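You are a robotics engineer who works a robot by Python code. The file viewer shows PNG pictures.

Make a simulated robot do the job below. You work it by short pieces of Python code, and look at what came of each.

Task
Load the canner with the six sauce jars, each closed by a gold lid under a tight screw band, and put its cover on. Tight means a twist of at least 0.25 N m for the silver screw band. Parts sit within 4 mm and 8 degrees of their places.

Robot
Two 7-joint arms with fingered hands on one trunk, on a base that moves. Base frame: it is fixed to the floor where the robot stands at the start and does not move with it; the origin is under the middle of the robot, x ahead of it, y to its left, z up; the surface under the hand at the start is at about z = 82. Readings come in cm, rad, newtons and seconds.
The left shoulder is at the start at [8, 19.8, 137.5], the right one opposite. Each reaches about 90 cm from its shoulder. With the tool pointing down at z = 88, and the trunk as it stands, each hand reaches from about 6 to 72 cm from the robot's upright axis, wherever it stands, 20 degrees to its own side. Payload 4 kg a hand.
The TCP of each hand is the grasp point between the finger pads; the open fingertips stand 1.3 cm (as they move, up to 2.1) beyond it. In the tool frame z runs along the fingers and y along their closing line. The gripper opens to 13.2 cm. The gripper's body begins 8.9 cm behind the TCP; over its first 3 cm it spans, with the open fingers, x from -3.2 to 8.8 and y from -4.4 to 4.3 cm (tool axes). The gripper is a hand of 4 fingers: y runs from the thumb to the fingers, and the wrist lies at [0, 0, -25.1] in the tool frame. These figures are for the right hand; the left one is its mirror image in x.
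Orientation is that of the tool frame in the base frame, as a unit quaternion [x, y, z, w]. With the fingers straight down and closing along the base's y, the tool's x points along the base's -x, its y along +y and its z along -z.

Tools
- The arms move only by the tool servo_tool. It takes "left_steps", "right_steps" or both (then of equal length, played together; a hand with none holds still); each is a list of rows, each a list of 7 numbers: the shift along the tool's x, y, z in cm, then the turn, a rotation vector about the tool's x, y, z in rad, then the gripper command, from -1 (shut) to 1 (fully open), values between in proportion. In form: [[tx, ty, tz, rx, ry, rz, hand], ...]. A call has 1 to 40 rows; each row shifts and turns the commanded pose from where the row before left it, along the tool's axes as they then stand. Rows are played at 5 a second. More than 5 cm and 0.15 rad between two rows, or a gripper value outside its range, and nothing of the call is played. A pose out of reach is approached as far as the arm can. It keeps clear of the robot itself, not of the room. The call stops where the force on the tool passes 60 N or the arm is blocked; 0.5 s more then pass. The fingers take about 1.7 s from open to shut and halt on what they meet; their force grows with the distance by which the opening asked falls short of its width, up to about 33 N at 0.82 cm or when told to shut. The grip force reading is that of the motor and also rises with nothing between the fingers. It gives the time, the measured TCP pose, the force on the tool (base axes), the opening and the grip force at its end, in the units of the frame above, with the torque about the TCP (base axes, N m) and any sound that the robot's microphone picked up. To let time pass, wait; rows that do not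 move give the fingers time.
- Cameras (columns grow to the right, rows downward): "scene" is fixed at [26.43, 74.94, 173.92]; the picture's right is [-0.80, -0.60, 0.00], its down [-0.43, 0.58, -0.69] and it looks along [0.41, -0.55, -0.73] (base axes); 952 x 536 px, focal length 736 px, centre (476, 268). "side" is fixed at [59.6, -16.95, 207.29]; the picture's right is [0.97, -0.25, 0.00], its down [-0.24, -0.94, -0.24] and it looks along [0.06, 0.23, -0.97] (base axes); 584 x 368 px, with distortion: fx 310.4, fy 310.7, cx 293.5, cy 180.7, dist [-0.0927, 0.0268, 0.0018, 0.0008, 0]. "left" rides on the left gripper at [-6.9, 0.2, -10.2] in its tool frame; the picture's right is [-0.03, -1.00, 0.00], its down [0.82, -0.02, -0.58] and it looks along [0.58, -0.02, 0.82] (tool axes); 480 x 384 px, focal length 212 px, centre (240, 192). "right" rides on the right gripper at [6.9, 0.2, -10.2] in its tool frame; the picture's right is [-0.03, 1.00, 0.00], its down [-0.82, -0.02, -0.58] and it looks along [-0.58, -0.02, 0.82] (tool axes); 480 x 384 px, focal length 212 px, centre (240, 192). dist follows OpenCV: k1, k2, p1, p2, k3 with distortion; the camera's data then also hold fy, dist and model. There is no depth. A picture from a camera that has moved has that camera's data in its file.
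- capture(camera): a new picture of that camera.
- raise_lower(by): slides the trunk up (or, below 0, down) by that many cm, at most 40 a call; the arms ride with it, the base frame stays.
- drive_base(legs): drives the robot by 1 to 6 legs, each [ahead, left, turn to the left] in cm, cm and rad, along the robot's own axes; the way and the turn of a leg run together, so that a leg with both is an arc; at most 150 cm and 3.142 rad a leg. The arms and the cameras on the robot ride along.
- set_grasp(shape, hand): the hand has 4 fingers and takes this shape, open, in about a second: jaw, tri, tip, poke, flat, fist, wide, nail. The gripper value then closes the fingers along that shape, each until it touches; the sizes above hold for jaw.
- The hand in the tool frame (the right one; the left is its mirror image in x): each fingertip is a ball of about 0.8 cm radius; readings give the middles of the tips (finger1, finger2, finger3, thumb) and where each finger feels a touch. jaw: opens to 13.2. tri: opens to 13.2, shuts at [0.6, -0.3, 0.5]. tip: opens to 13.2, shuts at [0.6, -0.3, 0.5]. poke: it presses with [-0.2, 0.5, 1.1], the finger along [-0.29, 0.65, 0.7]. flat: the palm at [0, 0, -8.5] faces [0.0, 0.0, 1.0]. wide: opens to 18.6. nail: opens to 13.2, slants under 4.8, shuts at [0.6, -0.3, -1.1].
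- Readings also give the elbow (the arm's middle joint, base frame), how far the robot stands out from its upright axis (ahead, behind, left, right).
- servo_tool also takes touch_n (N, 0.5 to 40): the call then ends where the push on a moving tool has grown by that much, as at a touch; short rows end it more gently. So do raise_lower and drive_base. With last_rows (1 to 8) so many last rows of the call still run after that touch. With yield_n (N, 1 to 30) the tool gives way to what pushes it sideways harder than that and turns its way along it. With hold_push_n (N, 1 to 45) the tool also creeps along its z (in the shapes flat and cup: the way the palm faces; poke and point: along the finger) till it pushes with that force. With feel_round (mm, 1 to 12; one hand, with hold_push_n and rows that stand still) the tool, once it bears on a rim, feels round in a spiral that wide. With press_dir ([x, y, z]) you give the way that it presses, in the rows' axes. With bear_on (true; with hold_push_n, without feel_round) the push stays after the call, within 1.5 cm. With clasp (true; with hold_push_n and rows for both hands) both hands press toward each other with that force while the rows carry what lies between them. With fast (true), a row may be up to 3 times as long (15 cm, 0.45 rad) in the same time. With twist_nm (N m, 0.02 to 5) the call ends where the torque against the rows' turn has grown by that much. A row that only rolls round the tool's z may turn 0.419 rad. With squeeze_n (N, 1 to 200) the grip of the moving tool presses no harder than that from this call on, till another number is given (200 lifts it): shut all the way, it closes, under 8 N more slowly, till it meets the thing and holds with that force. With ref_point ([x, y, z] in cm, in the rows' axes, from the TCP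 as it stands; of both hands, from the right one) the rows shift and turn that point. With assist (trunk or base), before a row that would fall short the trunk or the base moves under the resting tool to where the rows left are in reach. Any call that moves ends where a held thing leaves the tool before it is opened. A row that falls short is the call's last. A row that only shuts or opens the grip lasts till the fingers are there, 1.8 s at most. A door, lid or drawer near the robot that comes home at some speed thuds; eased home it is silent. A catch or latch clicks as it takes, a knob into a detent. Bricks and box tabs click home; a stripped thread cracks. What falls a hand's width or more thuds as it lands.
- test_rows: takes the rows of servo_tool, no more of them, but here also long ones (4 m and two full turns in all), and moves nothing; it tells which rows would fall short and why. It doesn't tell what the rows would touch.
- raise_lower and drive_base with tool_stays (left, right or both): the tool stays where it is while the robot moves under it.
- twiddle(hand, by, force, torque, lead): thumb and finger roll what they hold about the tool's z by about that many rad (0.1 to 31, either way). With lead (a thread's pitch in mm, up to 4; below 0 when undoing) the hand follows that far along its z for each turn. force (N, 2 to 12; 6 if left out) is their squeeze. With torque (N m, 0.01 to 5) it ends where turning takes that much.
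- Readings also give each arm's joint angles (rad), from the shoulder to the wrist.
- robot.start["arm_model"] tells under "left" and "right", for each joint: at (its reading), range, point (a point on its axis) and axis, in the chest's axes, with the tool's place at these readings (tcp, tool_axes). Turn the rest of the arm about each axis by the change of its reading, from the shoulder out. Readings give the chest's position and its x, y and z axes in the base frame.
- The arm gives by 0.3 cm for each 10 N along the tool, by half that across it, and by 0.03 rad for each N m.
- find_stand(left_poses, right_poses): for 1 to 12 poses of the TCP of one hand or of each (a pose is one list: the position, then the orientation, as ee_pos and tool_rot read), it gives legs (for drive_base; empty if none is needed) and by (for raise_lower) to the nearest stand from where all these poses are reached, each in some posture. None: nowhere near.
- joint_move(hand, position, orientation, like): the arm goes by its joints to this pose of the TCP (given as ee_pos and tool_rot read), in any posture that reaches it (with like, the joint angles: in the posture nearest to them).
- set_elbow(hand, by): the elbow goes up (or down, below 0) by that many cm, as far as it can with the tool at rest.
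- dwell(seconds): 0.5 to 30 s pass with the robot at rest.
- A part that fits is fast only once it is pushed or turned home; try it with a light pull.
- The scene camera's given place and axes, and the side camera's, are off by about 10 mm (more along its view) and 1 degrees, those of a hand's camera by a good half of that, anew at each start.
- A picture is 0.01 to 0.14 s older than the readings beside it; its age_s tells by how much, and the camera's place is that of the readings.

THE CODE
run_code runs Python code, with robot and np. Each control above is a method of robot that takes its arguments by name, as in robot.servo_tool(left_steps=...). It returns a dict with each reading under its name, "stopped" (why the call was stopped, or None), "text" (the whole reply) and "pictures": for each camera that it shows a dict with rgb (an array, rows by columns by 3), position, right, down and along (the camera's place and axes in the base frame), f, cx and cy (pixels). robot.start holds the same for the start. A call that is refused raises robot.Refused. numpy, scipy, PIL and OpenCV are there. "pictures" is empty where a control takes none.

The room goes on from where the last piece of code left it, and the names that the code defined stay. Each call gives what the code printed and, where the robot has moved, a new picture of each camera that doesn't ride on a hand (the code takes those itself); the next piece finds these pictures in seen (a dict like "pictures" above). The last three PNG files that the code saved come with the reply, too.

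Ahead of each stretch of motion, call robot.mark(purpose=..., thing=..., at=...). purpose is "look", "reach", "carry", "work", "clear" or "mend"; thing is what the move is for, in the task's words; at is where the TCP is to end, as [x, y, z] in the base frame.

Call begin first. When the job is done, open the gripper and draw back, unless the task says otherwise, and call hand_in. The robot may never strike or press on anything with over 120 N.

Request:
begin()

```text
The code runs in /workdir/runs/start0.
time: 0.0
left_ee_pos: [34.06, 18.6, 98.71]
left_tool_rot: [0.0, 1.0, 0.001, 0.0]
left_force: [-0.7, 0.0, -0.5]
left_wrist_torque: [-0.02, 0.0, 0.03]
left_width: 13.21
left_grasp_force: 0.0
left_shape: jaw
left_fingertips: [[-1.81, 7.42, 0.48], [1.75, 7.38, 0.51], [1.86, -7.36, 0.44], [-1.82, -7.37, 0.52]]
left_joint angles: [-0.04, -0.993, 1.447, 1.536, 2.049, 2.635, -2.623]
left_elbow: [4.61, 19.68, 115.1]
right_ee_pos: [57.65, -56.61, 107.26]
right_tool_rot: [0.0, 1.0, 0.0, -0.001]
right_force: [-0.6, -0.2, -0.5]
right_wrist_torque: [0.0, -0.02, 0.01]
right_width: 13.2
right_grasp_force: 0.0
right_shape: jaw
right_fingertips: [[1.81, 7.43, 0.52], [-1.84, 7.44, 0.45], [-1.81, -7.44, 0.46], [1.85, -7.38, 0.47]]
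right_joint angles: [0.641, 1.138, -0.07, 0.853, 2.169, 2.485, -0.044]
right_elbow: [33.52, -38.48, 125.42]
trunk travel left (down, up): [-78.4, 5.6]
robot x, y, heading: [0.0, -0.03, 0.004]
stands out: [62.9, 27.5, 27.5, 65.0]
chest position: [0.33, -0.28, 137.47]
chest axes: [[1.0, 0.0, -0.002], [0.0, 1.0, 0.0012], [0.002, -0.0012, 1.0]]
at 0 s; pictures: scene, side
```

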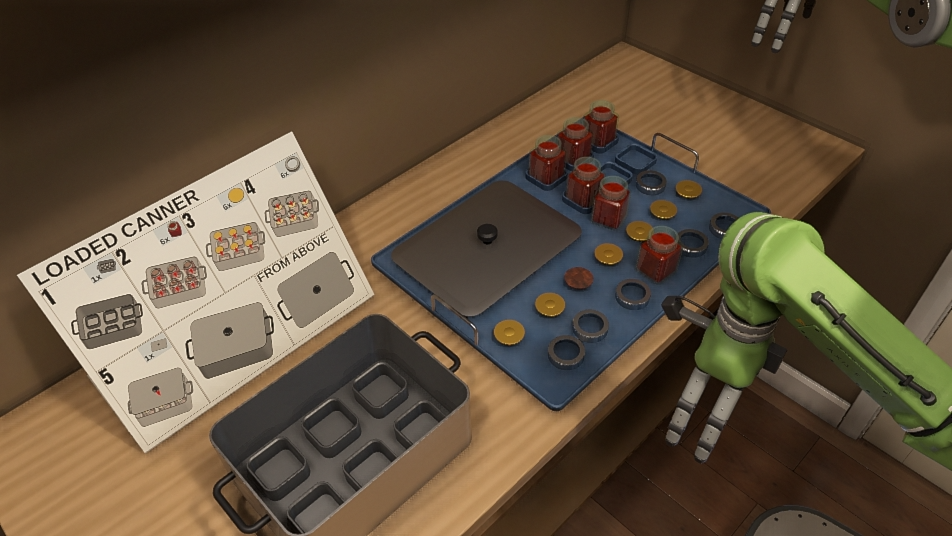

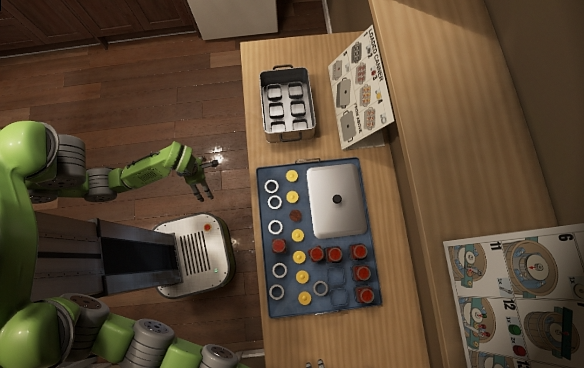

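```python
from PIL import Image
import cv2, json
print(robot.start.keys())
for k,v in robot.start['pictures'].items():
    print(k,{a:(b if a!='rgb' else b.shape) for a,b in v.items()})
def crop(p,box,s,name):
    im=Image.fromarray(p['rgb'] if isinstance(p,dict) else p).crop(box)
    im=im.resize((int(im.width*s),int(im.height*s)),Image.BICUBIC); im.save(name)
P=robot.start['pictures']
crop(P['scene'],(0,110,400,470),3,'a.png')
crop(P['scene'],(360,80,780,420),3,'b.png')
crop(P['side'],(230,20,420,340),4,'c.png')
print(robot.start['arm_model'])
print([m for m in dir(robot) if not m.startswith('_')])
```

```text
dict_keys(['stopped', 'text', 'time', 'left_ee_pos', 'left_tool_rot', 'left_force', 'left_wrist_torque', 'left_width', 'left_grasp_force', 'left_shape', 'left_fingertips', 'left_joint angles', 'left_elbow', 'right_ee_pos', 'right_tool_rot', 'right_force', 'right_wrist_torque', 'right_width', 'right_grasp_force', 'right_shape', 'right_fingertips', 'right_joint angles', 'right_elbow', 'trunk travel left (down, up)', 'robot x, y, heading', 'stands out', 'chest position', 'chest axes', 'pictures', 'arm_model'])
scene {'position': array([ 26.43,  74.94, 173.92]), 'right': array([-0.8012, -0.5984,  0.    ]), 'down': array([-0.4346,  0.5818, -0.6875]), 'along': array([ 0.4114, -0.5508, -0.7262]), 'f': 736.3, 'cx': 476.0, 'cy': 268.0, 'age_s': 0.095, 'rgb': (536, 952, 3)}
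right {'position': array([ 50.75, -56.54, 117.48]), 'right': array([2.560e-02, 9.997e-01, 9.000e-04]), 'down': array([ 0.8156, -0.0214,  0.5782]), 'along': array([ 0.578 , -0.0141, -0.8159]), 'f': 211.5, 'cx': 240.0, 'cy': 192.0, 'age_s': 0.096, 'rgb': (384, 480, 3)}
left {'position': array([ 41.09,  18.85, 108.79]), 'right': array([ 2.570e-02, -9.997e-01, -3.000e-04]), 'down': array([-0.8154, -0.0212,  0.5785]), 'along': array([-0.5783, -0.0146, -0.8157]), 'f': 211.5, 'cx': 240.0, 'cy': 192.0, 'age_s': 0.091, 'rgb': (384, 480, 3)}
side {'position': array([ 59.6 , -16.95, 207.29]), 'right': array([ 0.9682, -0.2503,  0.    ]), 'down': array([-0.2429, -0.9394, -0.2418]), 'along': array([ 0.0605,  0.2341, -0.9703]), 'f': 310.4, 'cx': 293.5, 'cy': 180.7, 'fy': 310.7, 'dist': array([-0.0927,  0.0268,  0.0018,  0.0008,  0.    ]), 'model': 'radial', 'age_s': 0.099, 'rgb': (368, 584, 3)}
{'left': {'at': [-0.04084, -0.99379, 1.44758, 1.53554, 2.04884, 2.63475, -2.62306], 'range': [[-1.8675, 1.8675], [-1.15192, 2.16421], [-0.45379, 1.65806], [0.03491, 2.56563], [-2.86234, 2.86234], [-2.86234, 2.86234], [-3.00197, 3.00197]], 'point': [[7.7, 19.94, 10.01], [7.72, 19.92, 0.0], [-6.32, 20.49, -9.19], [4.3, 20.04, -22.68], [14.67, 19.62, -21.98], [33.6, 18.85, -13.5], [33.62, 18.84, -20.5]], 'axis': [[-0.002, 0.0012, 1.0], [-0.0408, -0.9992, 0.0012], [-0.0408, -0.9992, 0.0012], [-0.0408, -0.9992, 0.0012], [-0.912, 0.0368, -0.4085], [-0.7537, 0.43, 0.497], [-0.0033, 0.0015, 1.0]], 'slides': [False, False, False, False, False, False, False], 'tcp': [33.68, 18.81, -38.64], 'tool_axes': [[-1.0, 0.0001, -0.0033], [0.0001, 1.0, -0.0015], [0.0033, -0.0015, -1.0]]}, 'right': {'at': [0.64071, 1.1383, -0.06894, 0.85364, 2.16892, 2.48535, -0.04294], 'range': [[-1.8675, 1.8675], [-1.15192, 2.16421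], [-0.45379, 1.65806], [0.03491, 2.56563], [-2.86234, 2.86234], [-2.86234, 2.86234], [-3.00197, 3.00197]], 'point': [[7.7, -19.57, 10.06], [7.72, -19.58, 0.05], [19.96, -28.7, -6.95], [33.16, -38.55, -11.83], [41.51, -44.77, -11.82], [57.11, -56.4, -4.61], [57.13, -56.41, -11.61]], 'axis': [[0.002, -0.0012, -1.0], [-0.5978, -0.8017, -0.0002], [-0.5978, -0.8017, -0.0002], [-0.5978, -0.8017, -0.0002], [0.7518, -0.5607, 0.3471], [0.8667, -0.0379, -0.4974], [0.0031, -0.0015, -1.0]], 'slides': [False, False, False, False, False, False, False], 'tcp': [57.18, -56.44, -29.75], 'tool_axes': [[-1.0, 0.0, -0.0031], [0.0, 1.0, -0.0015], [0.0031, -0.0015, -1.0]]}}
['Refused', 'start']
at 0 s; pictures: a.png, b.png, c.png
```

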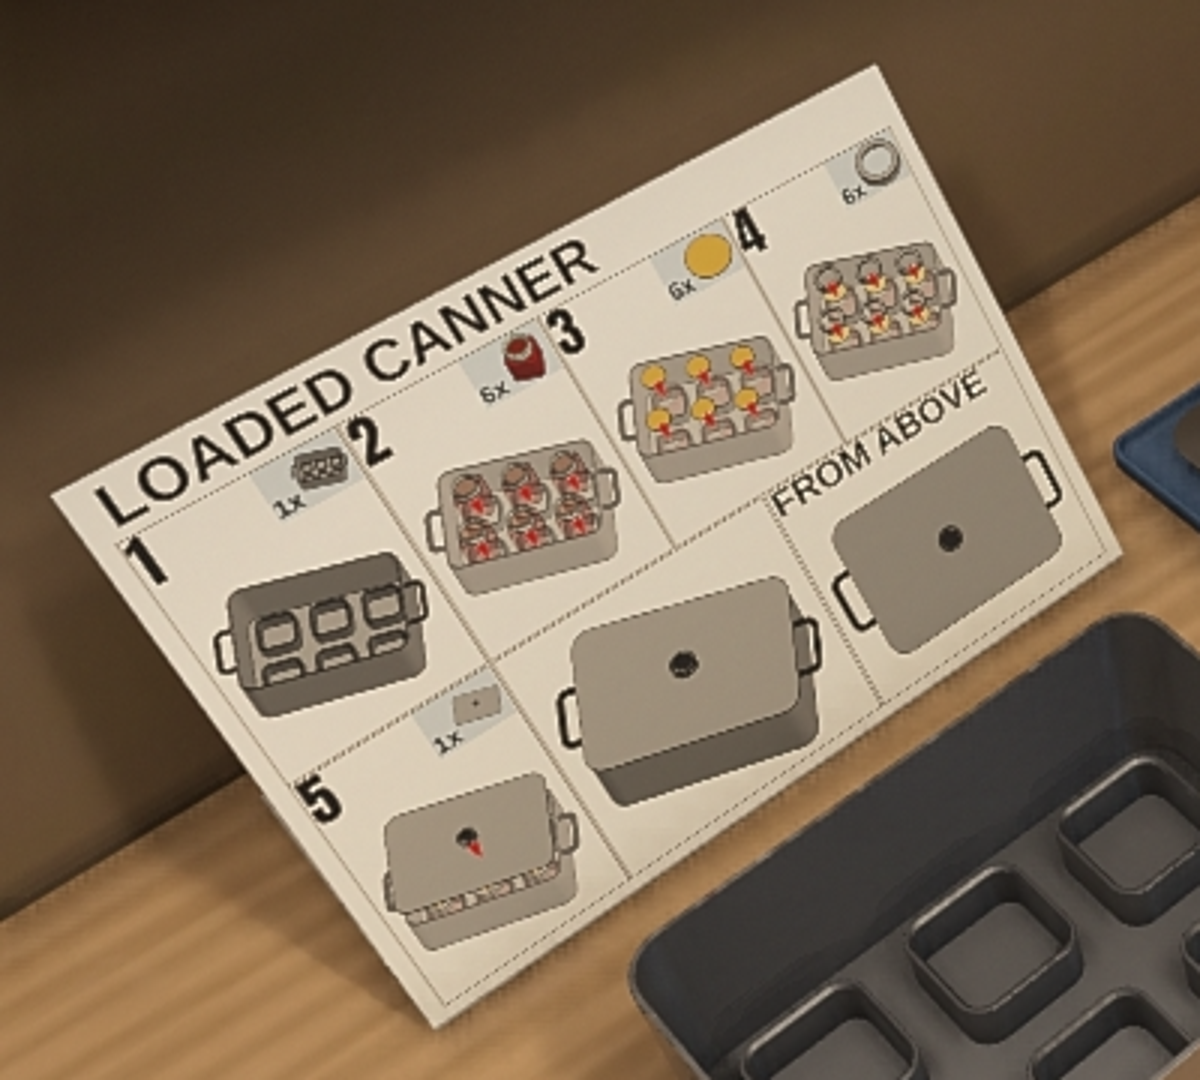

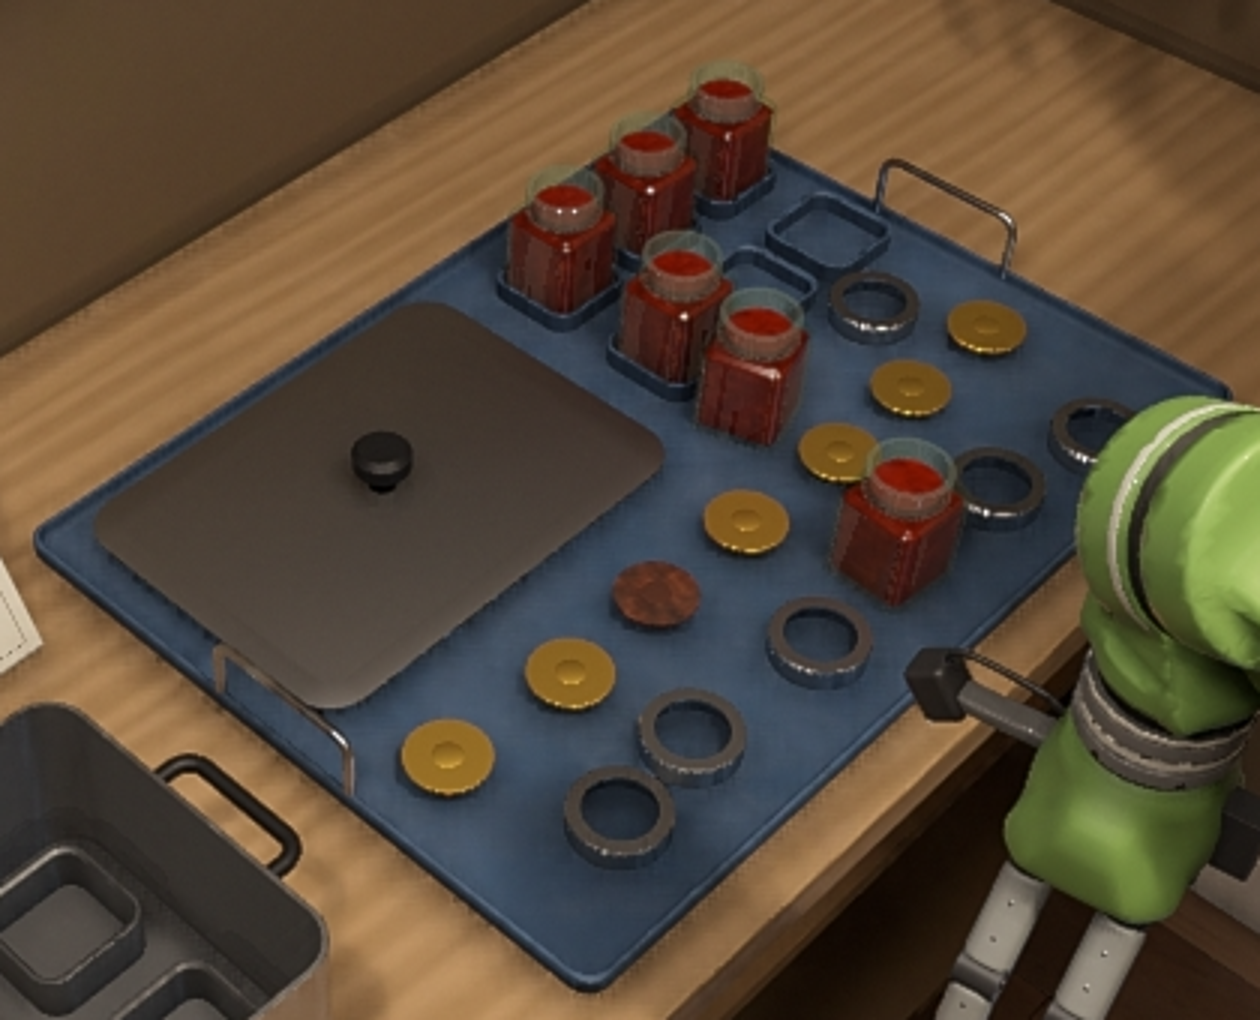

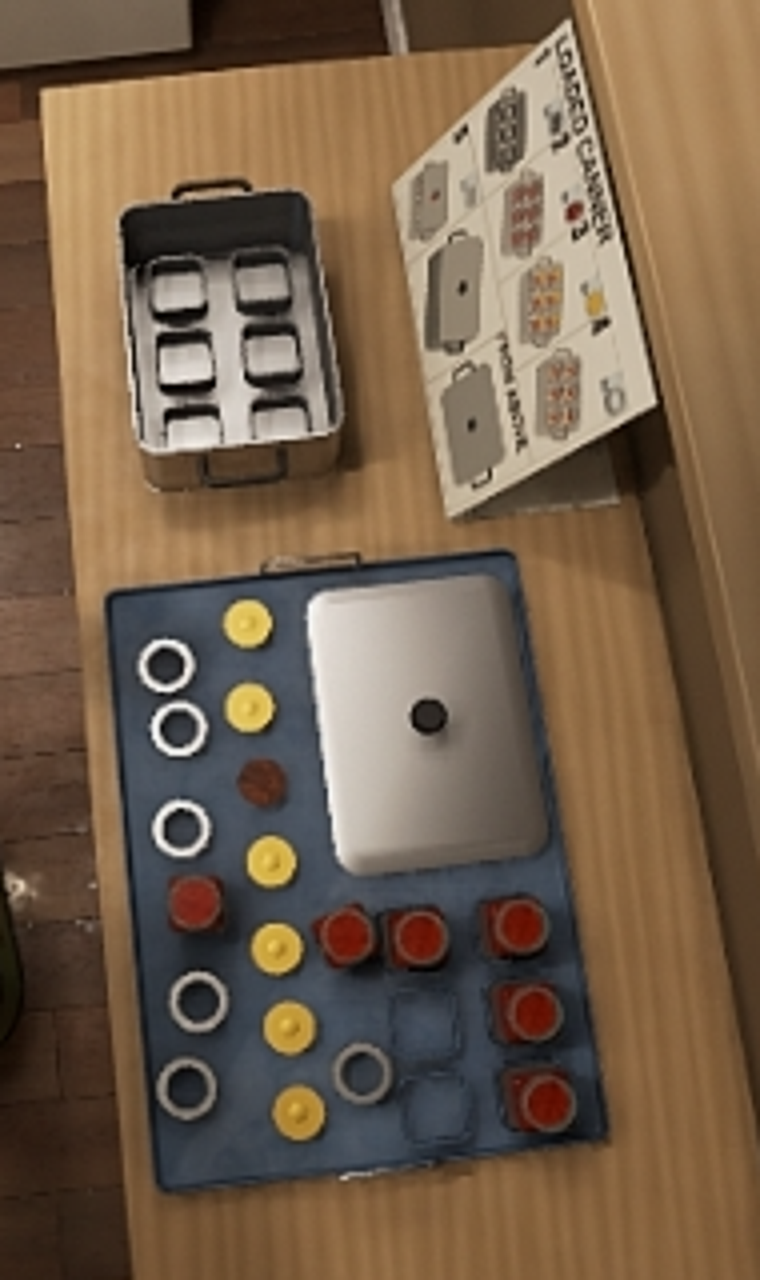

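```python
crop(P['left'],(0,0,480,384),2,'a.png')
crop(P['right'],(0,0,480,384),2,'b.png')
crop(P['scene'],(190,295,490,536),4,'c.png')
```

```text
at 0 s; pictures: a.png, b.png, c.png
```

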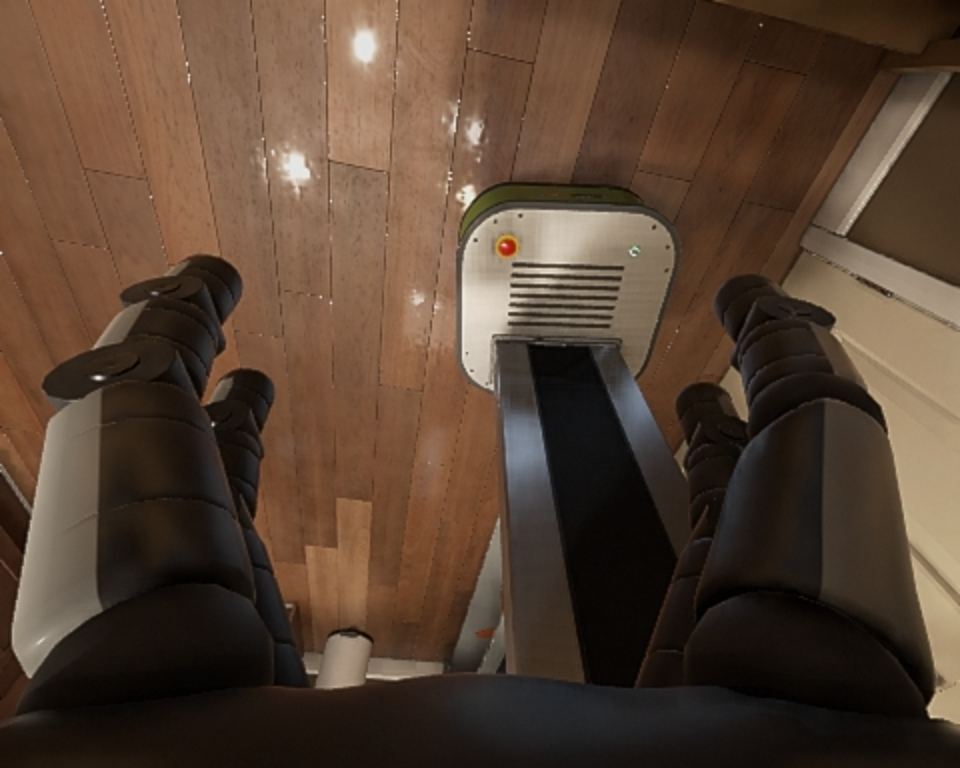

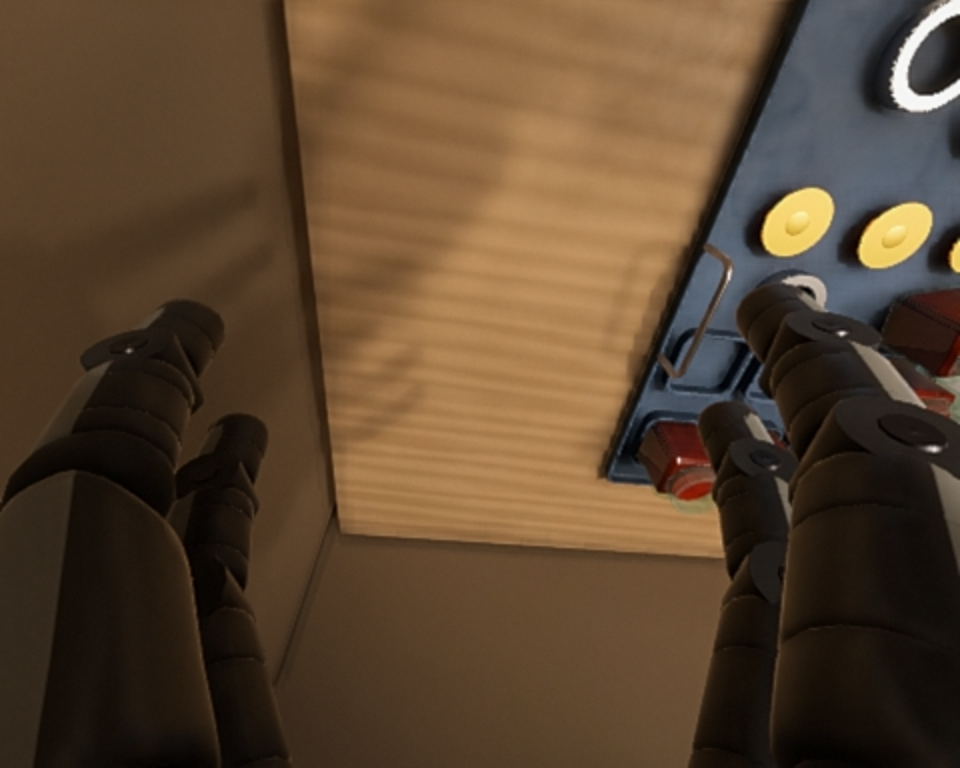

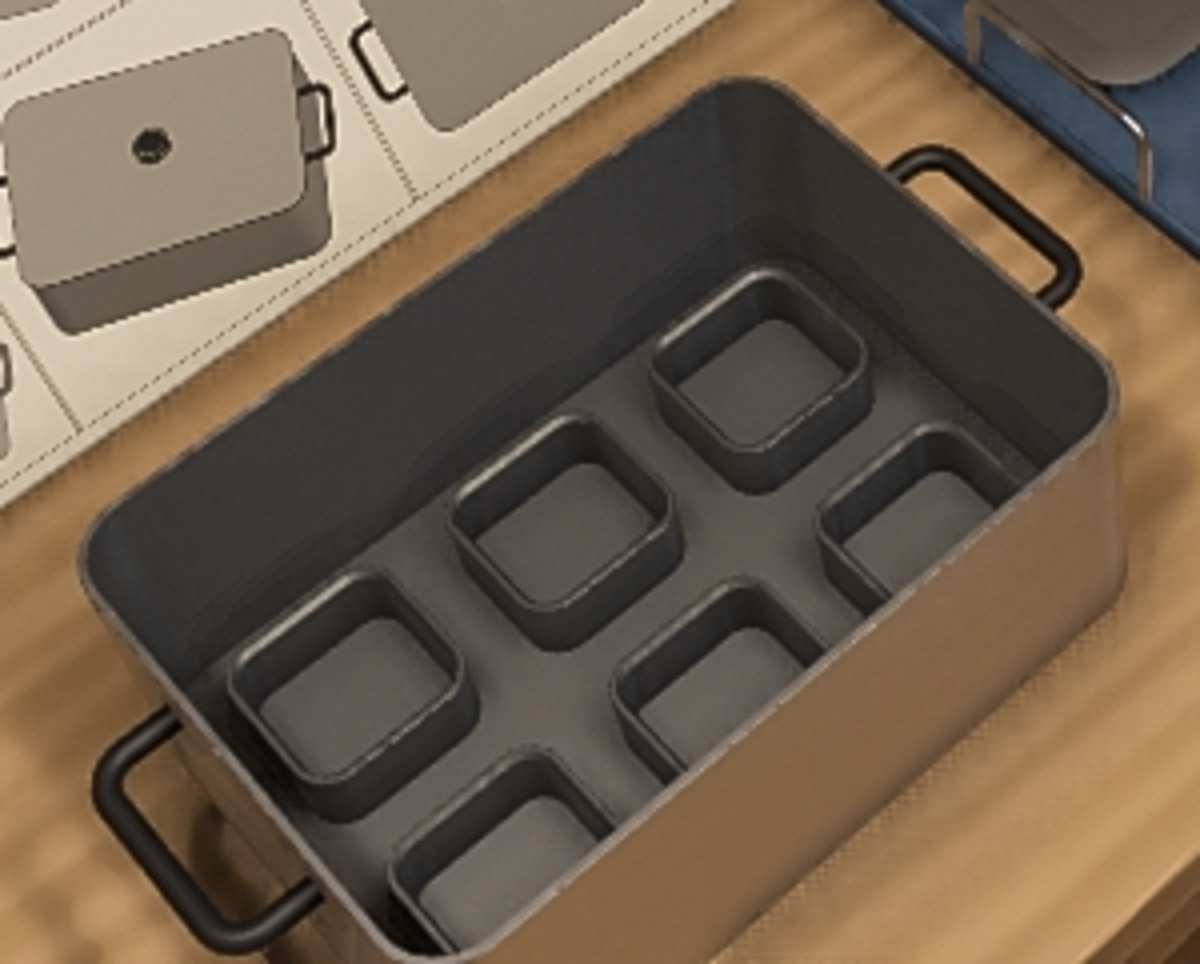

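```python
from scipy.spatial.transform import Rotation as Rot
from scipy.optimize import least_squares
np.set_printoptions(precision=2,suppress=True,linewidth=160)
def camR(p): return np.array([p['right'],p['down'],p['along']],float)
def proj(p,X):
    X=np.atleast_2d(np.array(X,float)); c=(X-p['position'])@camR(p).T
    x=c[:,0]/c[:,2]; y=c[:,1]/c[:,2]
    if 'dist' in p:
        k1,k2,p1,p2,k3=p['dist']; r2=x*x+y*y; k=1+k1*r2+k2*r2*r2+k3*r2**3
        x,y=x*k+2*p1*x*y+p2*(r2+2*x*x), y*k+p1*(r2+2*y*y)+2*p2*x*y
    return np.stack([p['f']*x+p['cx'],p.get('fy',p['f'])*y+p['cy']],1)
def ray(p,uv):
    u,v=uv
    if 'dist' in p:
        K=np.array([[p['f'],0,p['cx']],[0,p['fy'],p['cy']],[0,0,1.]])
        x,y=cv2.undistortPoints(np.array([[[u,v]]],float),K,np.array(p['dist']))[0,0]
    else: x=(u-p['cx'])/p['f']; y=(v-p['cy'])/p['f']
    d=np.array([x,y,1.])@camR(p); return d/np.linalg.norm(d)
def onz(p,uv,z):
    d=ray(p,uv); return p['position']+d*(z-p['position'][2])/d[2]
def tri(obs):
    A=np.zeros((3,3)); b=np.zeros(3)
    for p,uv in obs:
        d=ray(p,uv); M=np.eye(3)-np.outer(d,d); A+=M; b+=M@p['position']
    X=np.linalg.solve(A,b)
    return X,[np.round(proj(p,X)[0]-uv,1) for p,uv in obs]
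def avgcap(cam,n=6):
    ps=[robot.capture(camera=cam)['pictures'][cam] for _ in range(n)]
    q=dict(ps[-1]); q['rgb']=np.mean([p['rgb'].astype(float) for p in ps],0).round().astype(np.uint8); return q
S0=avgcap('scene'); D0=avgcap('side'); R0=avgcap('right',3)
sb=lambda x,y:(360+x/3,80+y/3)
sc=lambda x,y:(230+x/4,20+y/4)
pts={'lidA':((448,756),(248,623)),'lidB':((570,673),(250,707)),'rust':((656,593),(262,782)),'lidC':((746,521),(271,861)),'lidD':((840,451),(277,948)),'lidE':((910,388),(290,1027)),'lidF':((986,326),(299,1112)),
'bandA':((619,810),(166,665)),'bandB':((692,731),(180,728)),'bandC':((819,637),(181,828)),'bandD':((995,482),(199,1001)),'bandF':((873,302),(362,1073)),'knob':((382,453),(429,716)),
'jar1':((911,466),(196,902)),'jar2':((761,312),(348,937)),'jar3':((682,254),(420,937)),'jar4':((565,188),(521,926)),'jar5':((647,135),(534,1011)),'jar6':((726,83),(548,1101))}
for k,(a,b) in pts.items():
    print(k,*tri([(S0,sb(*a)),(D0,sc(*b))]))
s4=lambda x,y:(190+x/4,295+y/4)
for k,a,b in [('cornerFR',(745,78),(338,437)),('cornerNR',(1112,385),(142,447)),('cornerFL',(82,570),(305,195)),('cornerNL',(435,962),(123,213)),('pocketFL',(347,680),(261,279)),('pocketFM',(562,515),(273,348))]:
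    print(k,*tri([(S0,s4(*a)),(D0,sc(*b))]))
```

```text
lidA [66.24 14.64 83.63] [array([-6.6, -2. ]), array([-2.1,  1.6])]
lidB [64.23  6.09 83.66] [array([-6.5, -1.9]), array([-2.2,  1.6])]
rust [63.49 -1.58 83.8 ] [array([-6.2, -1.7]), array([-2.2,  1.5])]
lidC [62.32 -9.36 83.88] [array([-6.5, -1.6]), array([-2.4,  1.6])]
lidD [ 60.73 -17.59  84.01] [array([-6.5, -1.4]), array([-2.5,  1.7])]
lidE [ 60.01 -25.07  83.97] [array([-6.6, -1.3]), array([-2.6,  1.8])]
lidF [ 58.79 -32.81  84.21] [array([-6.7, -1.2]), array([-2.8,  1.8])]
bandA [57.08 12.47 83.85] [array([-6.3, -1.8]), array([-2. ,  1.4])]
bandB [56.85  5.78 83.81] [array([-6.7, -1.8]), array([-2.2,  1.5])]
bandC [54.6  -3.96 83.9 ] [array([-6.3, -1.5]), array([-2.2,  1.4])]
bandD [ 52.22 -20.51  84.09] [array([-6.6, -1.2]), array([-2.5,  1.6])]
bandF [ 65.55 -30.9   84.08] [array([-6.3, -1.3]), array([-2.6,  1.8])]
knob [81.08  0.25 86.  ] [array([-6.1, -2.1]), array([-2.2,  1.8])]
jar1 [ 54.48 -11.67  90.93] [array([-6.8, -1.4]), array([-2.5,  1.6])]
jar2 [ 67.29 -18.23  90.9 ] [array([-5.7, -1.4]), array([-2.3,  1.6])]
jar3 [ 73.65 -19.92  91.09] [array([-5.6, -1.5]), array([-2.3,  1.7])]
jar4 [ 82.91 -21.39  90.96] [array([-5.5, -1.7]), array([-2.3,  1.8])]
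jar5 [ 81.74 -28.96  91.08] [array([-5.8, -1.7]), array([-2.5,  1.9])]
jar6 [ 80.6  -36.79  91.16] [array([-6. , -1.6]), array([-2.7,  2. ])]
cornerFR [79.63 28.97 91.93] [array([-4.5, -1.6]), array([-1.3,  1.2])]
cornerNR [60.36 32.32 93.32] [array([-4.9, -1.5]), array([-1.3,  1.1])]
cornerFL [83.46 56.6  91.67] [array([-8.5, -3.1]), array([-1.7,  2. ])]
cornerNL [64.35 58.96 92.73] [array([-6.6, -2.2]), array([-1.3,  1.3])]
pocketFL [77.67 52.28 84.41] [array([-6.1, -2.1]), array([-1.4,  1.4])]
pocketFM [76.53 43.54 84.59] [array([-7.5, -2.7]), array([-1.9,  1.8])]
at 0 s; pictures: none, as the robot has not moved
```

```python
def gam(p,g=0.5):
    a=p['rgb'] if isinstance(p,dict) else p
    return (255*(a/255.)**g).astype(np.uint8)
crop(gam(S0,0.45),(440,130,952,536),2.4,'a.png')
L0=avgcap('left',3)
crop(gam(L0,0.6),(240,0,480,192),4,'b.png')
crop(gam(D0,0.6),(0,0,584,368),2,'c.png')
print('front edge side',onz(D0,sc(42,90),82),onz(D0,sc(133,1275),82))
print('front edge scene',onz(S0,(864,150),82),onz(S0,(490,520),82), 'back corner',onz(S0,(624,42),82),onz(S0,(0,415),82))
print('right cam wall',onz(R0,(150,50),82),onz(R0,(170,266),82),onz(R0,(360,279),82))
print('tray corners',[onz(S0,sb(*q),83.5) for q in [(36,541),(590,987),(1228,388),(745,135)]])
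print('tray corners side',[onz(D0,sc(*q),83.5) for q in [(515,550),(105,592),(158,1190),(608,1140)]])
```

```text
front edge side [59.87 85.84 82.  ] [ 41.03 -43.14  82.  ]
front edge scene [ 35.21 -68.21  82.  ] [50.08 40.23 82.  ] back corner [ 94.9  -76.66  82.  ] [116.13  69.85  82.  ]
right cam wall [ 51.32 -69.06  82.  ] [100.16 -76.91  82.  ] [107.76 -23.1   82.  ]
tray corners [array([92.96, 15.54, 83.5 ]), array([51.77, 21.72, 83.5 ]), array([ 43.51, -37.58,  83.5 ]), array([ 80.1 , -42.74,  83.5 ])]
tray corners side [array([96.41, 15.79, 83.5 ]), array([53.68, 22.07, 83.5 ]), array([ 45.32, -36.05,  83.5 ]), array([ 87.73, -42.61,  83.5 ])]
at 0 s; pictures: a.png, b.png, c.png
```

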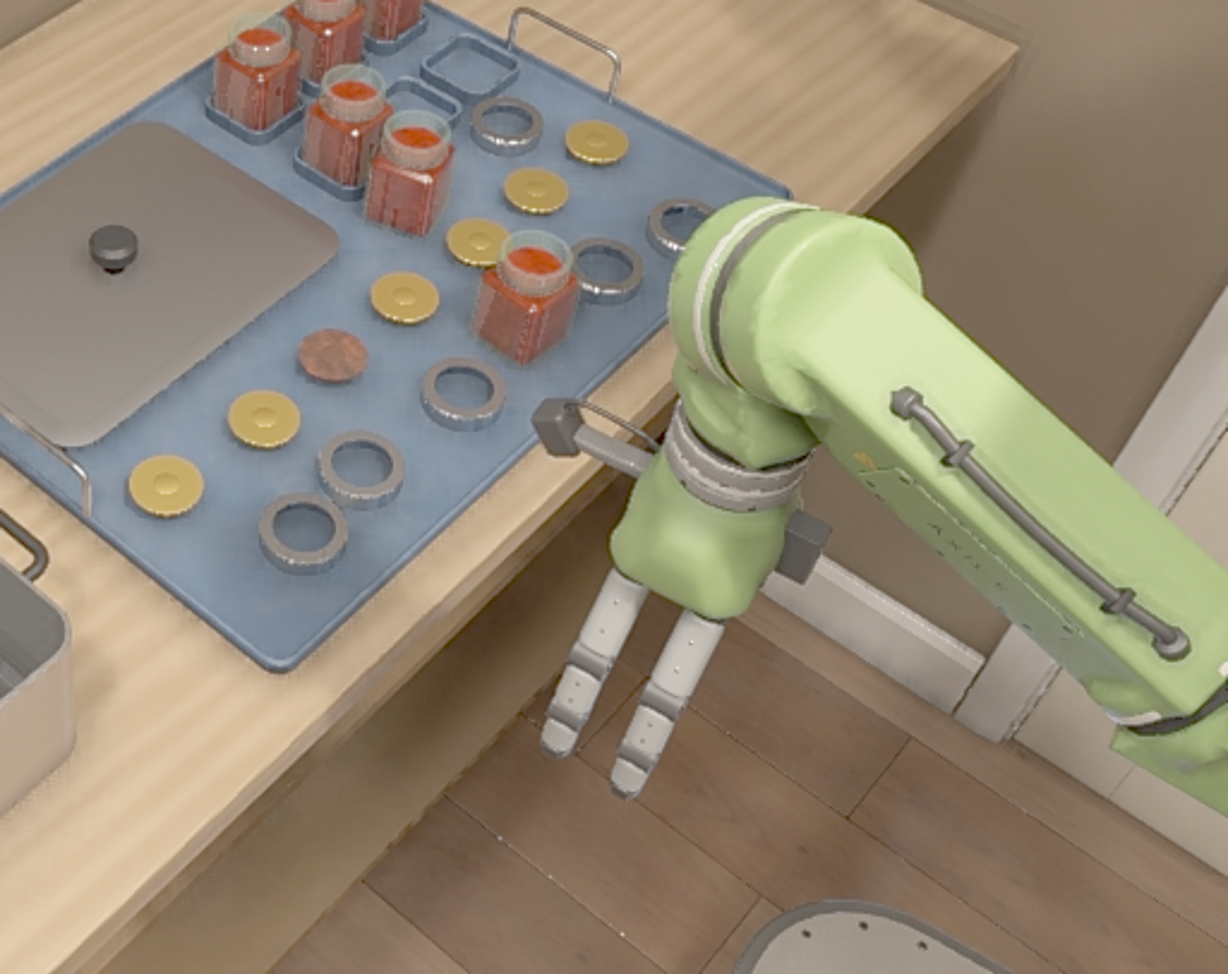

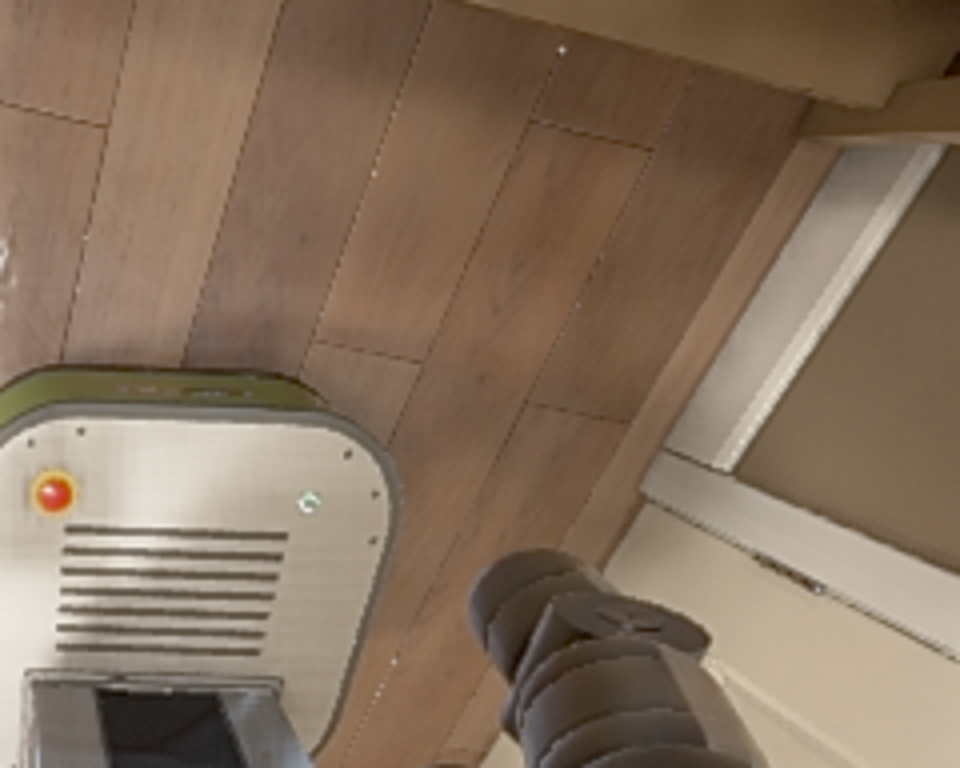

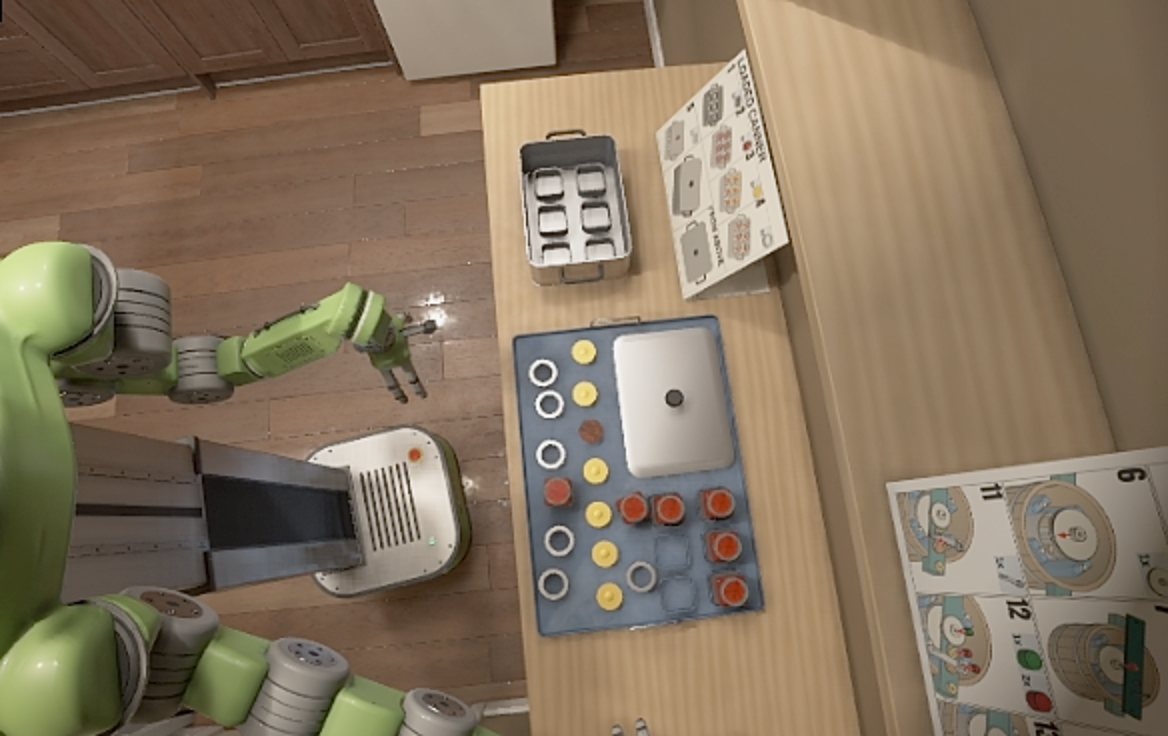

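```python
for z in (0,8):
    print('cab bottom',z,onz(S0,(440+300/2.4,130+945/2.4),z),onz(S0,(440+545/2.4,130+695/2.4),z),onz(L0,(240+450/4,0),z),onz(L0,(240+870/4,108/4),z))
print('base',[onz(L0,(240+x/4,y/4),25) for x,y in [(150,405),(400,490)]], onz(L0,(240+150/4,366/4),5))
AM=robot.start['arm_model']
def fk(hand,q,chest=np.array([0.33,-0.28,137.47]),Rc=np.eye(3),full=False):
    m=AM[hand]; R=np.eye(3); t=np.zeros(3); pts=[];axs=[]
    for i in range(7):
        a=np.array(m['axis'][i]); a=a/np.linalg.norm(a); p=np.array(m['point'][i])
        pts.append(Rc@(R@p+t)+chest); axs.append(Rc@R@a)
        Ri=Rot.from_rotvec(a*(q[i]-m['at'][i])).as_matrix()
        t=R@(p-Ri@p)+t; R=R@Ri
    pos=Rc@(R@np.array(m['tcp'])+t)+chest; Rt=Rc@R@np.array(m['tool_axes']).T
    return (pos,Rt,np.array(pts),np.array(axs)) if full else (pos,Rt)
def Rdown(yaw): # yaw 0: tool x = -X
    return Rot.from_euler('z',yaw).as_matrix()@np.diag([-1.,1,-1])
def ik(hand,pos,Rt,q0,chest,Rc=np.eye(3),it=60):
    rng=np.array(AM[hand]['range']); q=np.array(q0,float)
    for k in range(it):
        p,R,pts,axs=fk(hand,q,chest,Rc,True)
        e=np.r_[(pos-p),30*Rot.from_matrix(Rt@R.T).as_rotvec()]
        if np.linalg.norm(e)<0.02: break
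        J=np.vstack([np.cross(axs,p-pts).T,30*axs.T])
        for _ in range(2):
            dq=J.T@np.linalg.solve(J@J.T+4*np.eye(6),e)
            blk=((q<=rng[:,0]+0.021)&(dq<0))|((q>=rng[:,1]-0.021)&(dq>0))
            if not blk.any(): break
            J[:,blk]=0
        dq*=min(1,0.3/max(1e-9,abs(dq).max()))
        q=np.clip(q+dq,rng[:,0]+0.02,rng[:,1]-0.02)
    return q,np.linalg.norm(e)
for h in ('left','right'):
    print(fk(h,robot.start[h+'_joint angles'],full=True)[:3])
def quat(yaw): return list(Rot.from_matrix(Rdown(yaw)).as_quat())
a=-0.136
tg=[[81,-37,90],[83,-21,90],[54,-12,90],[78,52,90],[66,36,90],[68,54,104],[78,52,104]]
for h in ('left','right'):
    for yaw in (a,a+np.pi):
        r=robot.find_stand(**{h+'_poses':[t+quat(yaw) for t in tg]}); print(h,yaw,r['text'])
        r=robot.find_stand(**{h+'_poses':[t+quat(yaw) for t in tg[2:]]}); print(h,yaw,r['text'])
```

```text
cab bottom 0 [55.92 -0.94  0.  ] [ 49.28 -42.58  -0.  ] [ 55.33 -23.91   0.  ] [ 48.32 -69.23  -0.  ]
cab bottom 8 [54.56  2.55  8.  ] [ 48.23 -37.17   8.  ] [ 54.29 -20.77   8.  ] [ 47.79 -62.76   8.  ]
base [array([23.46,  4.46, 25.  ]), array([ 16.25, -21.16,  25.  ])] [23.36  1.55  5.  ]
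(array([34.03, 18.54, 98.84]), array([[-1., -0.,  0.],
       [-0.,  1., -0.],
       [-0., -0., -1.]]), array([[  8.03,  19.66, 147.48],
       [  8.05,  19.64, 137.47],
       [ -5.98,  20.2 , 128.27],
       [  4.64,  19.76, 114.78],
       [ 15.01,  19.35, 115.49],
       [ 33.93,  18.59, 123.98],
       [ 33.96,  18.58, 116.98]]))
(array([ 57.46, -56.71, 107.63]), array([[-1., -0.,  0.],
       [-0.,  1., -0.],
       [-0., -0., -1.]]), array([[  8.03, -19.85, 147.53],
       [  8.05, -19.86, 137.52],
       [ 20.29, -28.98, 130.52],
       [ 33.48, -38.83, 125.61],
       [ 41.83, -45.05, 125.6 ],
       [ 57.43, -56.7 , 132.77],
       [ 57.44, -56.7 , 125.77]]))
left -0.136 legs: None
by: None
left -0.136 legs: [[22.5, 15.0, 0.0], [0.0, 0.0, -0.262]]
by: 0.0
left 3.005592653589793 legs: None
by: None
left 3.005592653589793 legs: [[22.5, 15.0, 0.0], [0.0, 0.0, -0.262]]
by: 0.0
right -0.136 legs: [[30.0, 22.5, 0.0], [0.0, 0.0, 0.524]]
by: -10.0
right -0.136 legs: [[30.0, 45.0, 0.0]]
by: 0.0
right 3.005592653589793 legs: [[30.0, 22.5, 0.0], [0.0, 0.0, 0.524]]
by: -10.0
right 3.005592653589793 legs: [[30.0, 45.0, 0.0]]
by: 0.0
at 0 s; pictures: scene, side
```

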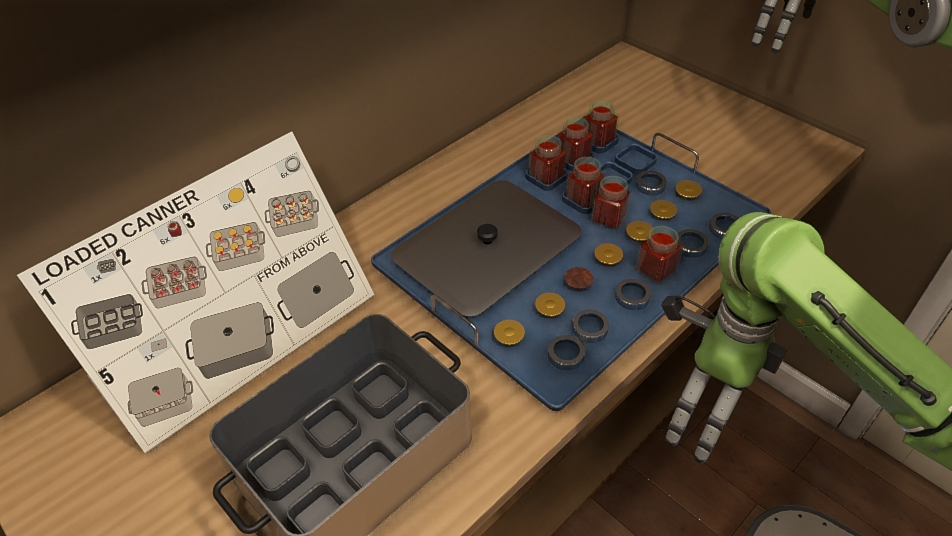

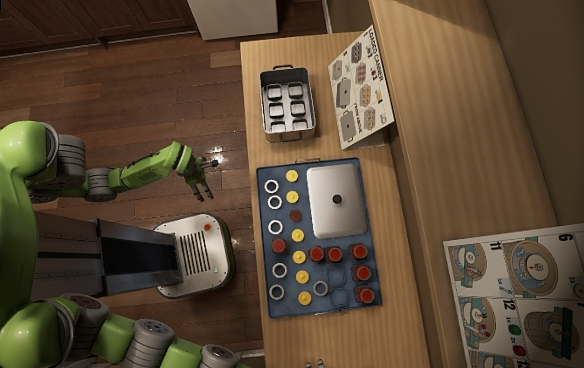

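```python
def maxr(hand,zs,z,q0):
    ch=np.array([0.33,-0.28,zs]); sh=ch+np.array(AM[hand]['point'][1]); q=q0; best=None
    for r in np.arange(40,72,0.5):
        q,e=ik(hand,np.array([sh[0]+r,sh[1],z]),Rdown(0),q,ch)
        if e<0.05: best=(r,q.copy())
    return best
for zs in (137.5,130,122,115):
    for z in (84,90,104):
        print(zs,z,maxr('right',zs,z,[0,0.3,0.3,1.0,2.1,2.4,0]))
```

```text
137.5 84 (np.float64(58.0), array([-0.  ,  1.03, -0.17,  0.43,  2.69,  1.54,  1.12]))
137.5 90 (np.float64(60.5), array([-0.  ,  1.11, -0.16,  0.45,  2.63,  1.69,  1.06]))
137.5 104 (np.float64(64.0), array([-0.  ,  1.32, -0.07,  0.36,  2.5 ,  1.96,  0.93]))
130 84 (np.float64(61.0), array([-0.  ,  1.13, -0.15,  0.46,  2.61,  1.73,  1.04]))
130 90 (np.float64(63.0), array([-0.  ,  1.33, -0.21,  0.33,  2.6 ,  1.75,  1.03]))
130 104 (np.float64(64.5), array([-0.  ,  1.42, -0.04,  0.34,  2.4 ,  2.14,  0.83]))
122 84 (np.float64(63.0), array([-0.  ,  1.2 , -0.05,  0.44,  2.52,  1.93,  0.94]))
122 90 (np.float64(64.0), array([-0.  ,  1.29, -0.01,  0.37,  2.46,  2.03,  0.89]))
122 104 (np.float64(64.0), array([0.  , 1.51, 0.01, 0.35, 2.25, 2.37, 0.68]))
115 84 (np.float64(64.0), array([-0.  ,  1.28,  0.02,  0.37,  2.44,  2.07,  0.87]))
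115 90 (np.float64(64.5), array([-0.  ,  1.43, -0.03,  0.34,  2.39,  2.17,  0.82]))
115 104 (np.float64(63.0), array([ 0.  ,  1.67, -0.08,  0.37,  2.1 ,  2.57,  0.53]))
at 0 s; pictures: none, as the robot has not moved
```

```python
print('red',tri([(L0,(253.5,123)),(D0,(207.3,227.5))]),'green',tri([(L0,(317.3,125.5)),(D0,(215.8,270.3))]))
def topview(p,z,x0,x1,y0,y1,s=10,g=0.7):
    # picture: up = +x, left = +y
    xs=np.arange(x1,x0,-1/s); ys=np.arange(y1,y0,-1/s)
    X,Y=np.meshgrid(xs,ys,indexing='ij'); uv=proj(p,np.stack([X.ravel(),Y.ravel(),np.full(X.size,z)],1))
    im=cv2.remap(gam(p,g),uv[:,0].reshape(X.shape).astype(np.float32),uv[:,1].reshape(X.shape).astype(np.float32),cv2.INTER_CUBIC)
    return im
def grid(im,x0,x1,y0,y1,s,step=10):
    im=im.copy()
    for x in np.arange(np.ceil(x0/step)*step,x1,step):
        r=int(round((x1-x)*s)); cv2.line(im,(0,r),(im.shape[1],r),(0,255,255),1); cv2.putText(im,'x%g'%x,(2,r-2),0,0.45,(0,255,255),1)
    for y in np.arange(np.ceil(y0/step)*step,y1,step):
        c=int(round((y1-y)*s)); cv2.line(im,(c,0),(c,im.shape[0]),(0,255,255),1); cv2.putText(im,'y%g'%y,(c+2,12),0,0.45,(0,255,255),1)
    return im
zb=tri([(L0,(253.5,123)),(D0,(207.3,227.5))])[0][2]-2
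Image.fromarray(np.hstack([grid(topview(p,zb,-40,65,-40,40,7),-40,65,-40,40,7) for p in (L0,D0)])).save('a.png')
```

```text
red (array([14.19, 12.72, 22.23]), [array([-0.1,  0.3]), array([0.2, 0. ])]) green (array([ 14.57, -12.82,  24.15]), [array([-0.,  0.]), array([-0.,  0.])])
at 0 s; pictures: a.png
```

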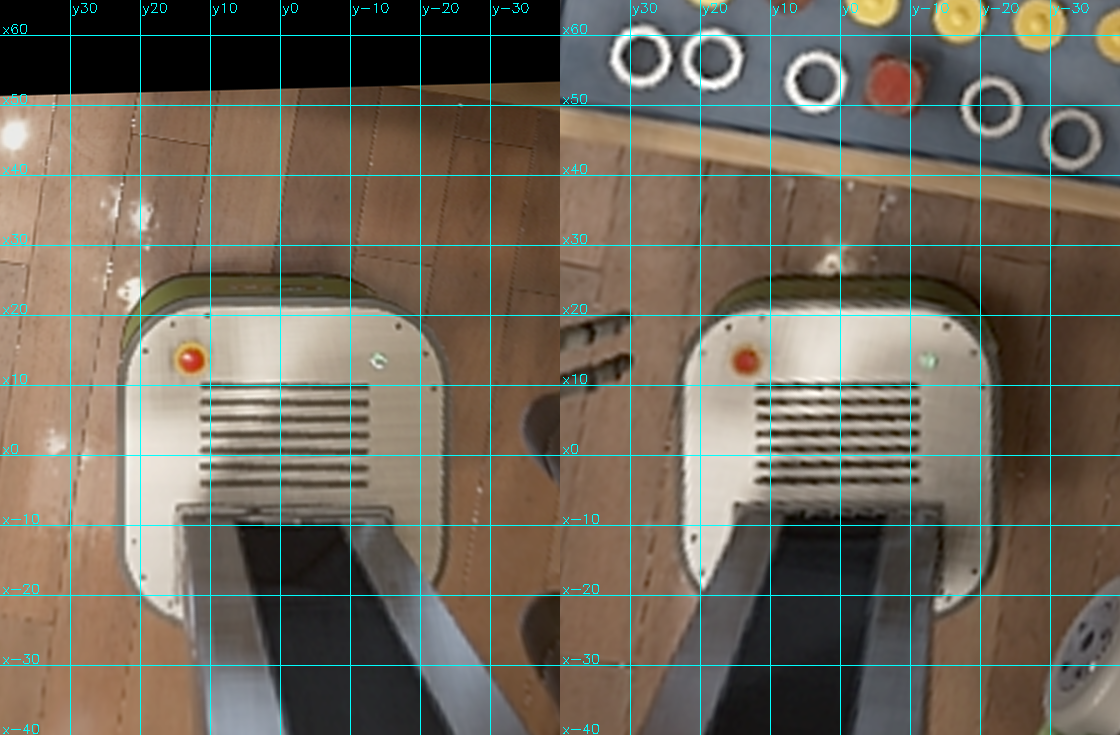

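```python
A0=-0.136
U=np.array([np.cos(A0),np.sin(A0),0]); V=np.array([-np.sin(A0),np.cos(A0),0])
def uv2w(u,v,z): return u*U+v*V+np.array([0,0,z])
def w2uv(p): return np.array([np.dot(p,U),np.dot(p,V),p[2]])
def standtest(bu,bv,hd,zs):
    Rc=Rot.from_euler('z',A0+hd).as_matrix(); ch=uv2w(bu,bv,zs)+Rc@np.array([0.33,-0.28,0])
    sh=ch+Rc@np.array(AM['left']['point'][1])
    print('stand',uv2w(bu,bv,0),A0+hd,'shoulder uv',w2uv(sh))
    T={'jar6':(84.9,-25.5),'FL':(69.9,62.4),'NL':(60.5,62.4),'bandB':(55.5,13.5),'bandA':(54.9,20.1),'bandE':(53.4,-21.4),'mid':(62,11)}
    for k,(u,v) in T.items():
        for z in (84 if k[:4]=='band' else 87,97,104):
            p=uv2w(u,v,z); az=np.arctan2(*(p-sh)[1::-1])
            R=np.hypot(*(p-sh)[:2])
            q0=[az-A0-hd,-0.9 if R<30 else 0.5,1.4 if R<30 else 0.4,1.5 if R<30 else 0.8,2.1,2.5,0.5]
            q,e=ik('left',p,Rdown(az+np.pi),q0,ch,Rc,200)
            pts=fk('left',q,ch,Rc,True)[2]
            print(k,z,'R%.1f'%R,q,'e%.2f'%e,'elb',w2uv(pts[3]))
standtest(24.5,-5.6,-0.262,129)
```

```text
stand [23.51 -8.87  0.  ] -0.398 shoulder uv [ 37.36  11.28 129.  ]
jar6 87 R60.1 [-0.4   0.93  0.05  0.7   2.45  2.06  0.87] e0.00 elb [ 60.6   -6.7  112.54]
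jar6 97 R60.1 [-0.4   0.9   0.28  0.72  2.2   2.45  0.63] e0.00 elb [ 61.15  -7.12 115.61]
jar6 104 R60.1 [-0.4   0.96  0.4   0.65  2.    2.69  0.43] e0.01 elb [ 61.84  -7.66 119.4 ]
FL 87 R60.6 [1.27 0.97 0.02 0.66 2.46 2.02 0.89] e0.01 elb [ 53.42  36.48 113.32]
FL 97 R60.6 [1.27 0.94 0.25 0.7  2.22 2.41 0.65] e0.00 elb [ 53.74  36.97 116.12]
FL 104 R60.6 [1.27 1.   0.34 0.65 2.02 2.66 0.45] e0.01 elb [ 54.2   37.7  119.73]
NL 87 R56.1 [1.41 0.65 0.27 0.9  2.31 2.29 0.74] e0.00 elb [ 47.96  34.62 108.25]
NL 97 R56.1 [1.41 0.64 0.54 0.83 2.   2.69 0.43] e0.01 elb [ 48.5   35.81 112.47]
NL 104 R56.1 [1.41 0.67 0.83 0.56 1.87 2.84 0.3 ] e0.01 elb [ 48.69  36.25 118.14]
bandB 84 R18.3 [ 0.39 -1.12  1.07  1.87  2.29  2.32  0.71] e0.01 elb [ 25.34   9.75 104.67]
bandB 97 R18.3 [ 0.38 -1.13  1.18  2.1   1.86  2.84  0.29] e4.27 elb [ 26.7    9.93 105.25]
bandB 104 R18.3 [ 0.38 -1.13  1.64  1.65  1.86  2.84  0.29] e10.42 elb [ 33.52  10.78 108.92]
bandA 84 R19.6 [ 0.73 -1.08  1.1   1.82  2.27  2.34  0.7 ] e0.00 elb [ 27.82   6.41 104.35]
bandA 97 R19.6 [ 0.73 -1.13  1.29  1.98  1.86  2.84  0.29] e3.93 elb [ 29.38   7.21 105.85]
bandA 104 R19.6 [ 0.73 -1.13  1.64  1.66  1.86  2.84  0.29] e9.42 elb [ 33.91   9.5  108.92]
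bandE 84 R36.4 [-0.85 -0.26  0.76  1.48  2.03  2.65  0.46] e0.00 elb [40.52  4.9  99.86]
bandE 97 R36.4 [-0.85 -0.55  1.64  0.98  1.86  2.84  0.29] e0.77 elb [ 40.8    4.32 110.08]
bandE 104 R36.4 [-0.85 -0.54  1.64  1.07  1.86  2.84  0.29] e5.93 elb [ 40.93   4.04 110.21]
mid 87 R24.6 [ 0.25 -0.98  1.3   1.6   2.16  2.5   0.59] e0.01 elb [ 32.16  11.31 104.89]
mid 97 R24.6 [ 0.25 -1.13  1.64  1.58  1.86  2.84  0.29] e1.69 elb [ 33.49  11.3  108.92]
mid 104 R24.6 [ 0.25 -1.13  1.64  1.69  1.86  2.84  0.29] e6.81 elb [ 33.49  11.3  108.92]
at 0 s; pictures: none, as the robot has not moved
```

```python
ch=np.array([0,0,137.5]); sh=ch+np.array(AM['left']['point'][1])
for R in (14,16,18,22,26,32,40,48,54,56,58,59,60,61,62):
    ok=[]
    for z in range(78,122,1):
        q0=[0,-0.9 if R<30 else 0.5,1.4 if R<30 else 0.4,1.5 if R<30 else 0.8,2.1,2.5,0.5]
        q,e=ik('left',np.array([sh[0]+R,sh[1],z]),Rdown(np.pi),q0,ch,np.eye(3),100)
        if e<0.1: ok.append(z)
    print(R,(min(ok),max(ok)) if ok else None)
```

```text
14 (78, 99)
16 (78, 99)
18 (78, 99)
22 (78, 101)
26 (78, 103)
32 (78, 103)
40 (78, 106)
48 (78, 117)
54 (78, 121)
56 (80, 121)
58 (84, 121)
59 (86, 121)
60 (88, 121)
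61 (91, 121)
62 (94, 121)
at 0 s; pictures: none, as the robot has not moved
```

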